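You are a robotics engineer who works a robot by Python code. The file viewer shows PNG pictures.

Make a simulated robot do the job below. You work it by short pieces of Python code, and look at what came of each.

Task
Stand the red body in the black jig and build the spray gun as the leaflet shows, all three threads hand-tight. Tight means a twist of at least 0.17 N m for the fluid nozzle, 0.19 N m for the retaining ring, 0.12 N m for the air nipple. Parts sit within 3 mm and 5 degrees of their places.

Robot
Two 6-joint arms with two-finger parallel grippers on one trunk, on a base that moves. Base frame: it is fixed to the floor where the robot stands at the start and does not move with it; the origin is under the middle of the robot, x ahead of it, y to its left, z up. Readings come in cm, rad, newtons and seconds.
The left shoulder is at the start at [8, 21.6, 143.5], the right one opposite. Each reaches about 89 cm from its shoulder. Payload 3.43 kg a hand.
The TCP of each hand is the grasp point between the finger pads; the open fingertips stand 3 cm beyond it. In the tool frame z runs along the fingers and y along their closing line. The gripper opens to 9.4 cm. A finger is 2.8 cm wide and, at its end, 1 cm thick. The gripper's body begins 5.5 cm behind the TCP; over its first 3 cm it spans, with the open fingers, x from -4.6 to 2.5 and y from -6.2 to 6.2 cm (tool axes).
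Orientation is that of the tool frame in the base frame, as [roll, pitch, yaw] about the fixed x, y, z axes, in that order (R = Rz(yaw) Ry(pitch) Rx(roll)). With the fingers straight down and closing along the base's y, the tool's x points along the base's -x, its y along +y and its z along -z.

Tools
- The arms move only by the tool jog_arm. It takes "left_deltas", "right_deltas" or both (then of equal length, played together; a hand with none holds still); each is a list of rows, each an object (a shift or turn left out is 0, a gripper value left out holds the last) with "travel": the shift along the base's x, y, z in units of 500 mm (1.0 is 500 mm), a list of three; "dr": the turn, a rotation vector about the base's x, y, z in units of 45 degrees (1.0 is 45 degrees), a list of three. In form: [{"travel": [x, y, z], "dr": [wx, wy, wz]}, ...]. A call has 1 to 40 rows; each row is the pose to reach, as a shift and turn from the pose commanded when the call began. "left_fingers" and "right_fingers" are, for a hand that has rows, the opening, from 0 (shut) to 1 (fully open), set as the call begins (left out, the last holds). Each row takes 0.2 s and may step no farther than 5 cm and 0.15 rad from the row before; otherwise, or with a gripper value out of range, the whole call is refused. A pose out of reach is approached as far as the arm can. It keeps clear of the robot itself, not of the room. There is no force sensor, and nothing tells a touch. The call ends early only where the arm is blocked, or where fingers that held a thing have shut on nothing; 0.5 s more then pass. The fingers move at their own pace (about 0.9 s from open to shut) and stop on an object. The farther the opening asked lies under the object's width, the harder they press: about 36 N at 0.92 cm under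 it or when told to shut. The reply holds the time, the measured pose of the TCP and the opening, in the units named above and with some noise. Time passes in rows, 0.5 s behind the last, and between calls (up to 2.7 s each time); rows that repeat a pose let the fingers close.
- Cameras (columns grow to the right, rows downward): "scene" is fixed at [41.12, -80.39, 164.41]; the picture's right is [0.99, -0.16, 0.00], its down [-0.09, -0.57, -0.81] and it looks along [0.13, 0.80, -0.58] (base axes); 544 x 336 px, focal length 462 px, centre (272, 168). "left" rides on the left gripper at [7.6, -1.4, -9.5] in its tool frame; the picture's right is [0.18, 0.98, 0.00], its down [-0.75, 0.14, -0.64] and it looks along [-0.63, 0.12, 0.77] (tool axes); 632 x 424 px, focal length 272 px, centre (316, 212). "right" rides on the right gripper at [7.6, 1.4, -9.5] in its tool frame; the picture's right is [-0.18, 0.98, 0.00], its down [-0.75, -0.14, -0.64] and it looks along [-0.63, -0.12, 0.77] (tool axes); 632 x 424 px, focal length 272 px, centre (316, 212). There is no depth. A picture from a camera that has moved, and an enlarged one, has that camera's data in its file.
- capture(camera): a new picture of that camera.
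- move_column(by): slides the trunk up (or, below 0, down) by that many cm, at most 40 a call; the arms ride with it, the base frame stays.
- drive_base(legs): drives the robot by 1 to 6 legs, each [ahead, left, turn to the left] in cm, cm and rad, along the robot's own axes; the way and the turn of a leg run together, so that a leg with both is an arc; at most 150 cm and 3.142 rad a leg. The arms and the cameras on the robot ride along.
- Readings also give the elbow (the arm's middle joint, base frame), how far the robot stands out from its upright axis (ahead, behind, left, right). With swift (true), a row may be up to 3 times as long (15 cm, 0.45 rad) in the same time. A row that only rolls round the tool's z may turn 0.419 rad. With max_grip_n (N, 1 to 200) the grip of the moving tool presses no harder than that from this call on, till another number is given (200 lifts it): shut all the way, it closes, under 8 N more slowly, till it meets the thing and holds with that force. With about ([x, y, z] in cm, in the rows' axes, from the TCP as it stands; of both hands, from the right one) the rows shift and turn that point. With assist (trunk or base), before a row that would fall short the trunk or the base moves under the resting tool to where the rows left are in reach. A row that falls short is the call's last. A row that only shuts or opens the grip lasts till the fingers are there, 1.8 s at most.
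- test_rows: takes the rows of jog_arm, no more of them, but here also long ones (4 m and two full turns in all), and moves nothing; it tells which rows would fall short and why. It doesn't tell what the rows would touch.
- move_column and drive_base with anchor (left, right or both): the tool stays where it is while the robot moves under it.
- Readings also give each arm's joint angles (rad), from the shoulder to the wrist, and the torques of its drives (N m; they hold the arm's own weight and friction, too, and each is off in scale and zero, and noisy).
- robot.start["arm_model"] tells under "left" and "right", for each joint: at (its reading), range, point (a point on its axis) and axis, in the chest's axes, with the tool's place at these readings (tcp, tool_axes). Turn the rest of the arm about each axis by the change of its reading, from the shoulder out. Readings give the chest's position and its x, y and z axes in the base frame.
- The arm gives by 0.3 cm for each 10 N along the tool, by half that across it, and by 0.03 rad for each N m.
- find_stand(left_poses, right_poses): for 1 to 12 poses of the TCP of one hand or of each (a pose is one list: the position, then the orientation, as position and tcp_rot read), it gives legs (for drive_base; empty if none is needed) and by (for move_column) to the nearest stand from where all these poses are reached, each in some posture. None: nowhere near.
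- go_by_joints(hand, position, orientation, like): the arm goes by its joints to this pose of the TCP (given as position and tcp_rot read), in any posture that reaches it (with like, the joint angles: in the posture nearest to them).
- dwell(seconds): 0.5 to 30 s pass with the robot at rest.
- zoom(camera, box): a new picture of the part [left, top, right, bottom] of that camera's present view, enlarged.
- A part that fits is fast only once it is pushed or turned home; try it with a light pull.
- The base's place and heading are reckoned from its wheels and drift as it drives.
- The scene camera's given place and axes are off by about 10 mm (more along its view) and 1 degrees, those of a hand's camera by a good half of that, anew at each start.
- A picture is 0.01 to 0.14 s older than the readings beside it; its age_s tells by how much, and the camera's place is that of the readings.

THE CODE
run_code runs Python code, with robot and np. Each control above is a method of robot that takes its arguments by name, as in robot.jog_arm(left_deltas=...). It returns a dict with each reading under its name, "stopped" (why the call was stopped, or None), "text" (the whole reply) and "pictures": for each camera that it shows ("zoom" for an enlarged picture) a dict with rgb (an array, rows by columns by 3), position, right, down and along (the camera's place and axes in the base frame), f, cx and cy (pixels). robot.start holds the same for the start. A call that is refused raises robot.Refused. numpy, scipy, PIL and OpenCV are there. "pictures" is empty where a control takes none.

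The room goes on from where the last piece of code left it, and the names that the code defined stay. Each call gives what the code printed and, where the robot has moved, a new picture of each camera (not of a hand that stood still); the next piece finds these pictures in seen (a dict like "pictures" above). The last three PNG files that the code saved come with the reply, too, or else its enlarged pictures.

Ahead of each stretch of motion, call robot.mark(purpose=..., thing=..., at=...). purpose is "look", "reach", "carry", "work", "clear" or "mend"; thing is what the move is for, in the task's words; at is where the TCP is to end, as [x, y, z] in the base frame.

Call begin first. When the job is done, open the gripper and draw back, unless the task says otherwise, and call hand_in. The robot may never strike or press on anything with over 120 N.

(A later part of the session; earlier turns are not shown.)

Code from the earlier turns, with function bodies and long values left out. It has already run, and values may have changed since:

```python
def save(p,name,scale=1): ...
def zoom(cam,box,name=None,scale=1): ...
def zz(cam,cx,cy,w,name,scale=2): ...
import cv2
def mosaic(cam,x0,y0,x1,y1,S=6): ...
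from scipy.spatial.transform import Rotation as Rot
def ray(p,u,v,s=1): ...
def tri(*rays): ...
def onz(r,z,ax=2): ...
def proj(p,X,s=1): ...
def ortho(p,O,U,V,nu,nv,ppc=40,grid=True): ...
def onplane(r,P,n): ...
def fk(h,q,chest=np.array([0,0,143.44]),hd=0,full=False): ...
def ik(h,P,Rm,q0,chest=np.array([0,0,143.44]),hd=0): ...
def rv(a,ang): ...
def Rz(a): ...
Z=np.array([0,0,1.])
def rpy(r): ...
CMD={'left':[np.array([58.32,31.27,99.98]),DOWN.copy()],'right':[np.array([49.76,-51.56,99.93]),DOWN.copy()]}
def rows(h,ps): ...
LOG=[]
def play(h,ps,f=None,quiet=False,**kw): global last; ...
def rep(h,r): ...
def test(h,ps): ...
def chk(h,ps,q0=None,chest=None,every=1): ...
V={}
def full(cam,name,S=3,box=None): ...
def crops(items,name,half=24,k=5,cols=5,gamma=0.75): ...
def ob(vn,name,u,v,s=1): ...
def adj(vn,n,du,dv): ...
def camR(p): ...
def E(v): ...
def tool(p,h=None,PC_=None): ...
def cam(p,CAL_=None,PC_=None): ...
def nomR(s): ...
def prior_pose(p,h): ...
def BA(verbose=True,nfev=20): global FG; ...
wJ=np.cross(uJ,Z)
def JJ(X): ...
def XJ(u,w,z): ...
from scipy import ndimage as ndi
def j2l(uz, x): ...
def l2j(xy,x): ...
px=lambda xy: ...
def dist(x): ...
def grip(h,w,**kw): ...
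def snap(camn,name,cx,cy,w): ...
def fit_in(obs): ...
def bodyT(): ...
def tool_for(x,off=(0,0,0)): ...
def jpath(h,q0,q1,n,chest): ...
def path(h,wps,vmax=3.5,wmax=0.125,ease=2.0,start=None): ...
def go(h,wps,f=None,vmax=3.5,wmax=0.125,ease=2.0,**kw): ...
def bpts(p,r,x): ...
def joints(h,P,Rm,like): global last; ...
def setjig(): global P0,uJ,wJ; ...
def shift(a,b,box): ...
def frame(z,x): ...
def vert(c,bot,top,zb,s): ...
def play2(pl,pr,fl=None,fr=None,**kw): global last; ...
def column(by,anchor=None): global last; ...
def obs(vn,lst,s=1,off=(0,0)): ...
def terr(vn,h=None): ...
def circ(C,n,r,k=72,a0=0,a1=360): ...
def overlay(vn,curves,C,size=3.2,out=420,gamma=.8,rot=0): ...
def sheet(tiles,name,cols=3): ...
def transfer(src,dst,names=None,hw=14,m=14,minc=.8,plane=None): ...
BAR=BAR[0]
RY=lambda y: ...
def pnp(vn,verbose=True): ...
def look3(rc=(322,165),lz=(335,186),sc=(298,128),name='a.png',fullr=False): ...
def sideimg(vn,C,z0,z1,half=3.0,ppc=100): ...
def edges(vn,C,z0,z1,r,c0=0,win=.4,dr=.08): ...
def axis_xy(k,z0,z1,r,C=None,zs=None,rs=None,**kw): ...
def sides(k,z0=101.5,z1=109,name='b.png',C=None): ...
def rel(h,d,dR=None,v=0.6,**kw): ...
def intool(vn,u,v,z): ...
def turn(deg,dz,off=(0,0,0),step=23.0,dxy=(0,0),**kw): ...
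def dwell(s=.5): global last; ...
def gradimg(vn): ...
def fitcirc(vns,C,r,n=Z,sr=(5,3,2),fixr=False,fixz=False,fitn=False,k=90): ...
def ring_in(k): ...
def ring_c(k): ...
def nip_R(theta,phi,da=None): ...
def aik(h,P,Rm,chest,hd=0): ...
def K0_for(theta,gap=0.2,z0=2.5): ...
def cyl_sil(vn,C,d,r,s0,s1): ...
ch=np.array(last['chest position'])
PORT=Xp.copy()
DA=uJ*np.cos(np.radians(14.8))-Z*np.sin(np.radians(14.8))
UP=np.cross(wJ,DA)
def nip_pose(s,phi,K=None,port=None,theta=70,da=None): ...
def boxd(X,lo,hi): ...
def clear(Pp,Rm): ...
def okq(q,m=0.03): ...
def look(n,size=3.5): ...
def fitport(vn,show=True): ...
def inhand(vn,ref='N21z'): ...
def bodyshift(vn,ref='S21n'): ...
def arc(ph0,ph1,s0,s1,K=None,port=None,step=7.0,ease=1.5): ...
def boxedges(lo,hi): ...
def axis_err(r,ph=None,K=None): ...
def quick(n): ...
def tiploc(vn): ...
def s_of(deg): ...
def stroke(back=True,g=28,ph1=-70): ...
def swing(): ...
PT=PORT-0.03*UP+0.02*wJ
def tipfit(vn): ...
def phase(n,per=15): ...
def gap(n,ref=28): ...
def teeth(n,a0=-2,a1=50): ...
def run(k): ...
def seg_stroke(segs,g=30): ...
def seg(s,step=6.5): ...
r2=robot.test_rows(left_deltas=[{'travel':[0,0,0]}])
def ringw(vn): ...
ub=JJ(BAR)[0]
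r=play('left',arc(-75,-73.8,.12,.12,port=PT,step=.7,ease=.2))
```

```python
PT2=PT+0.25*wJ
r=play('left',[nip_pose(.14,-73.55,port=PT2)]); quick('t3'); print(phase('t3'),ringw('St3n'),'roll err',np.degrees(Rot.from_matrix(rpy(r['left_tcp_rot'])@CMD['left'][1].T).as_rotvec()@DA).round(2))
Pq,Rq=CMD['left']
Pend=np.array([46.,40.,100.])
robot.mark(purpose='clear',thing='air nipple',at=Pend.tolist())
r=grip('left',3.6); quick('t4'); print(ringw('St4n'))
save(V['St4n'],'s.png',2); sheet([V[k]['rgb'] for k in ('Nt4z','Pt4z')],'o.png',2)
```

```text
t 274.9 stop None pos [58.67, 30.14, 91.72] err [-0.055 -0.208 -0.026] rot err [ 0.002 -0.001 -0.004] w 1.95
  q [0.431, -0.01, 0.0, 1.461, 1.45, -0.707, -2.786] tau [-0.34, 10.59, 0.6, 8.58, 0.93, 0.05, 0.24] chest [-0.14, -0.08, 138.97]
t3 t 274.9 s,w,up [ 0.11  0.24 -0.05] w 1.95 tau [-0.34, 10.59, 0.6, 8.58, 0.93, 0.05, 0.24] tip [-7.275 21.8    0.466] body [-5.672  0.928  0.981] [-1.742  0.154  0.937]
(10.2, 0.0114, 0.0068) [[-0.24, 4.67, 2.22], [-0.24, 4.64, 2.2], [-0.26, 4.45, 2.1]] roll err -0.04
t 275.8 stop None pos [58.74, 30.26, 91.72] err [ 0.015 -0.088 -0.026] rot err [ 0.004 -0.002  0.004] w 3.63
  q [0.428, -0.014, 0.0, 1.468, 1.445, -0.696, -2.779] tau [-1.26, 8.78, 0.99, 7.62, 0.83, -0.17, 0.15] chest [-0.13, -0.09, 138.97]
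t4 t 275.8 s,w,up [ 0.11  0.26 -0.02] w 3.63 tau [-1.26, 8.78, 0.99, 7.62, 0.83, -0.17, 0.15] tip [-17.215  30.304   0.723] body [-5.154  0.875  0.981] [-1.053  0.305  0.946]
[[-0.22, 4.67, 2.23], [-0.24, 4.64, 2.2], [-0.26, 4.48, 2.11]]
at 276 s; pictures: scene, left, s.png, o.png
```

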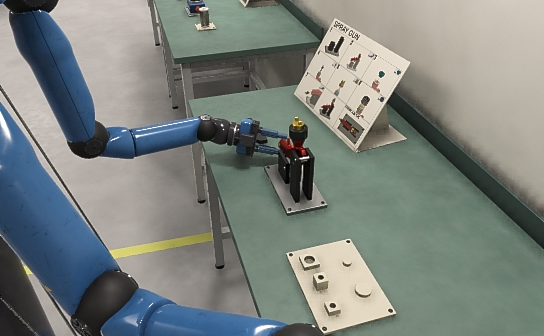

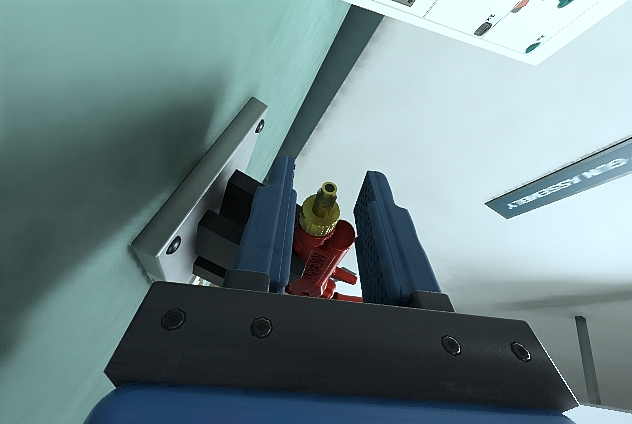

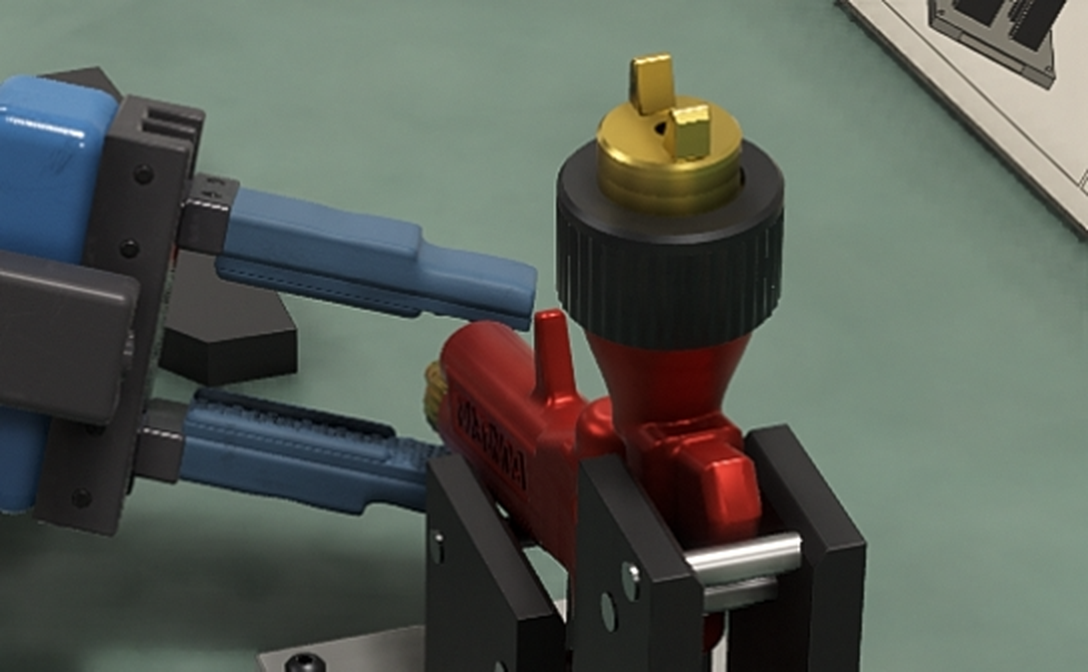

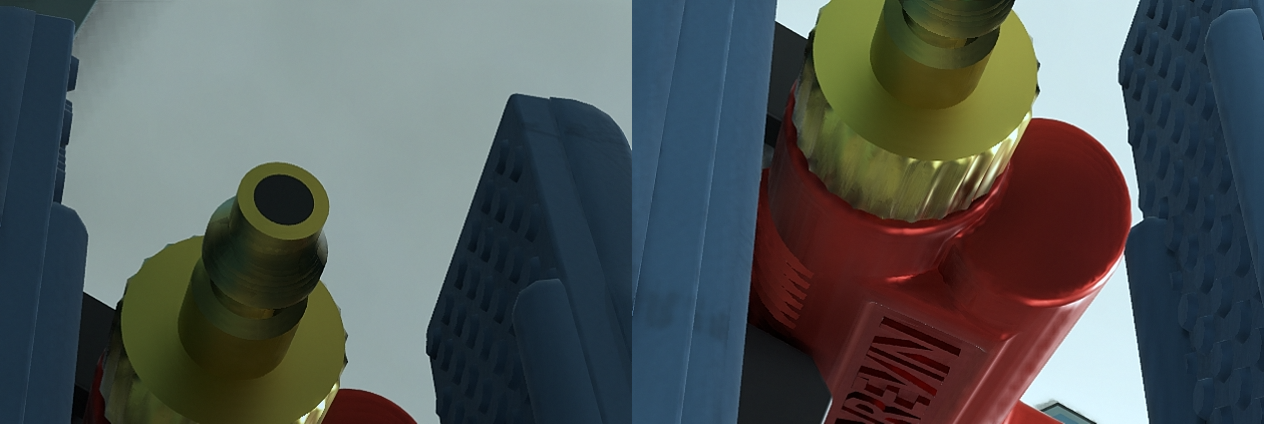

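```python
Pq,Rq=CMD['left']; zt=Rq[:,2]
Pend=Pq-15*zt+[0,0,6.5]; Rend=nip_R(70,-58)
ps=path('left',[(Pq-3.2*zt+[0,0,.1],Rq,1.6),(Pend,Rend)])
for i,(p_,r_) in enumerate(ps): print(i,p_,aik('left',p_,r_,ch))
t=robot.test_rows(left_deltas=rows('left',ps)); print(t['text'])
if 'every row is in reach' in t and all(okq(aik('left',*p_,ch)) for p_ in ps):
    robot.mark(purpose='clear',thing='air nipple',at=Pend.tolist())
    r=play('left',ps,f=5.5)
    p=full('left','Lend',S=3); save(p,'l.png',.66)
    p=snap('scene','Send',298,128,90); p=full('scene','Sg2',S=6,box=(240,100,340,220)); save(p,'s.png',1)
```

```text
0 [58.393 30.443 91.816] [ 0.435 -0.018  0.     1.472  1.443 -0.708 -2.775]
1 [57.491 30.701 92.008] [ 0.453 -0.038  0.     1.501  1.435 -0.727 -2.767]
2 [55.992 31.13  92.525] [ 0.486 -0.073  0.     1.559  1.401 -0.766 -2.728]
3 [54.011 31.697 93.697] [ 0.535 -0.114  0.     1.657  1.315 -0.84  -2.627]
4 [51.617 32.381 95.454] [ 0.598 -0.155  0.     1.782  1.21  -0.955 -2.494]
5 [49.16  33.084 97.301] [ 0.667 -0.184  0.     1.899  1.134 -1.089 -2.384]
6 [46.748 33.774 99.115] [ 0.738 -0.202  0.     2.002  1.085 -1.229 -2.298]
7 [ 45.115  34.241 100.342] [ 0.787 -0.207  0.     2.065  1.064 -1.327 -2.247]
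8 [ 44.513  34.413 100.794] [ 0.806 -0.207  0.     2.088  1.059 -1.364 -2.229]
every row is in reach
t 277.9 stop None pos [44.48, 34.41, 100.78] err [-0.033 -0.003 -0.014] rot err [-0.001  0.     0.006] w 5.51
  q [0.806, -0.209, 0.0, 2.089, 1.058, -1.36, -2.227] tau [-0.79, 6.11, 0.76, 7.25, 1.02, 0.08, 0.08] chest [-0.13, -0.08, 138.97]
at 278 s; pictures: scene, left, l.png, s.png
```

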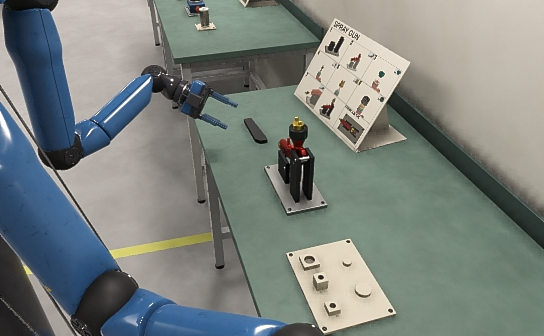

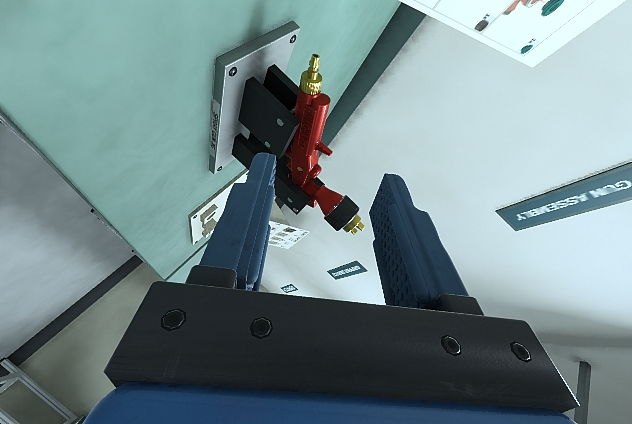

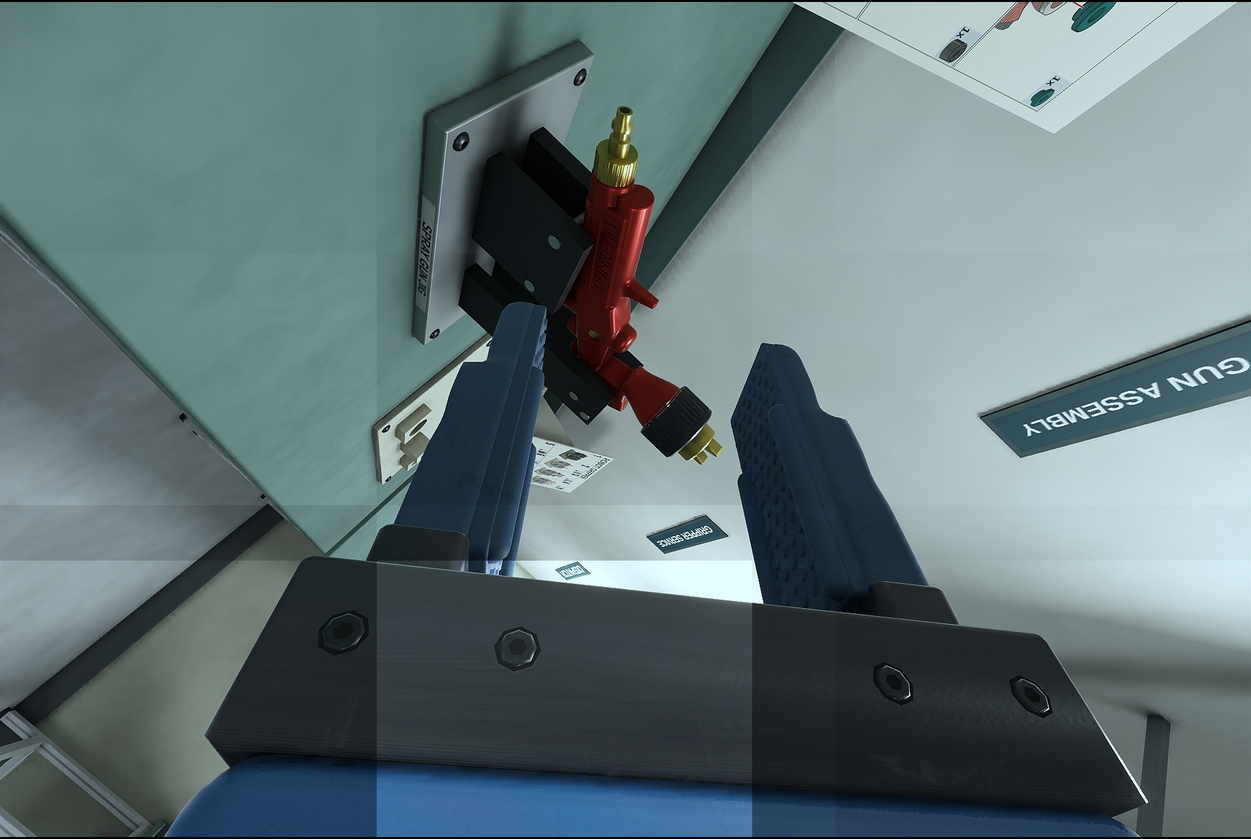

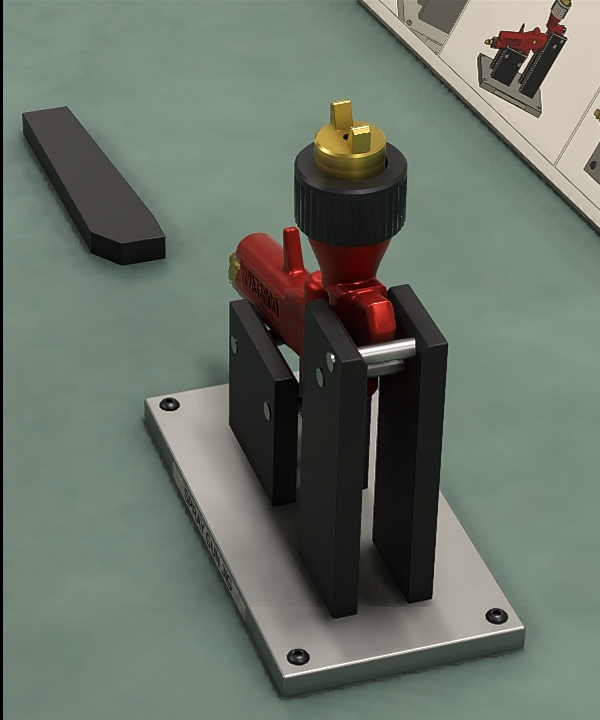

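```python
snap('left','Ez1',312,82,105); snap('left','Ez2',335,205,105)
print('body shift vs before nipple (px, 23 px/cm)',bodyshift('Send','S65'),ringw('Send'))
x=fitcirc(['Ez1'],PORT+1.2*DA,1.006,n=DA,fixr=True,sr=(6,4,3)); print('knurl top from port',np.round([(x[:3]-PORT)@a for a in (DA,wJ,UP)],2))
ub=JJ(BAR)[0]
sheet([overlay('Ez1',[circ(PORT,DA,1.03),circ(PORT+1.2*DA,DA,1.006),circ(PORT+3.21*DA,DA,.363)],PORT+DA,3,out=500),overlay('Ez1',[],PORT+DA,3,out=500),overlay('Ez2',[np.array([XJ(ub,2.28,z) for z in np.arange(99,110,.3)])],XJ(ub,2.28,104),6,out=500)],'o.png',3)
p=snap('scene','Sleaf',340,110,90); save(p,'leaf.png',2)
```

```text
body shift vs before nipple (px, 23 px/cm) [array([-5.121,  0.906,  0.983]), array([-0.952,  0.198,  0.985])] [[-0.21, 4.69, 2.24], [-0.22, 4.66, 2.22], [-0.23, 4.48, 2.13]]
circle [60.269 28.988 91.663] r 1.006 tilt [-0. -0.] med res 0.23 [80]
knurl top from port [ 1.18 -0.02 -0.03]
at 278 s; pictures: o.png, leaf.png
```

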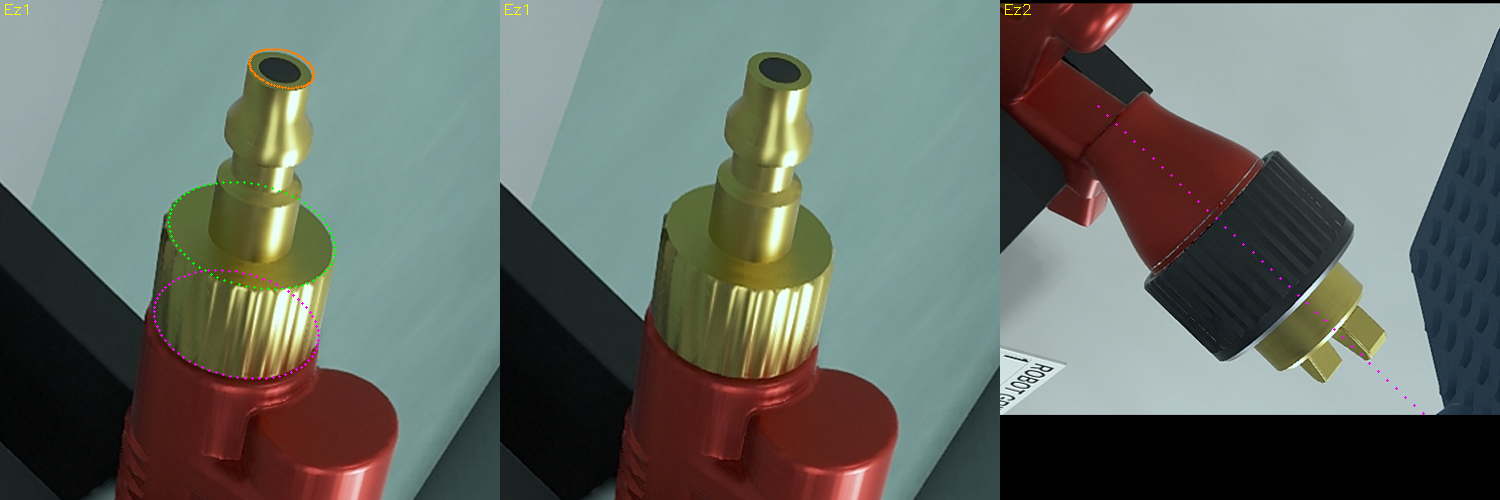

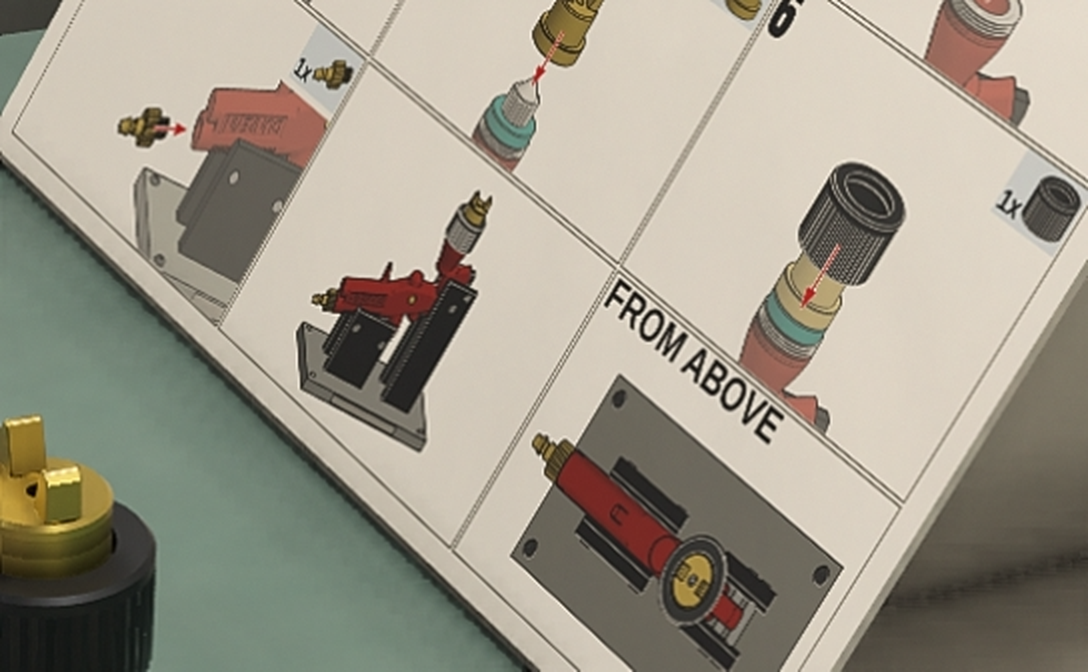

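Request:
hand_in()

```text
Handed in.
```

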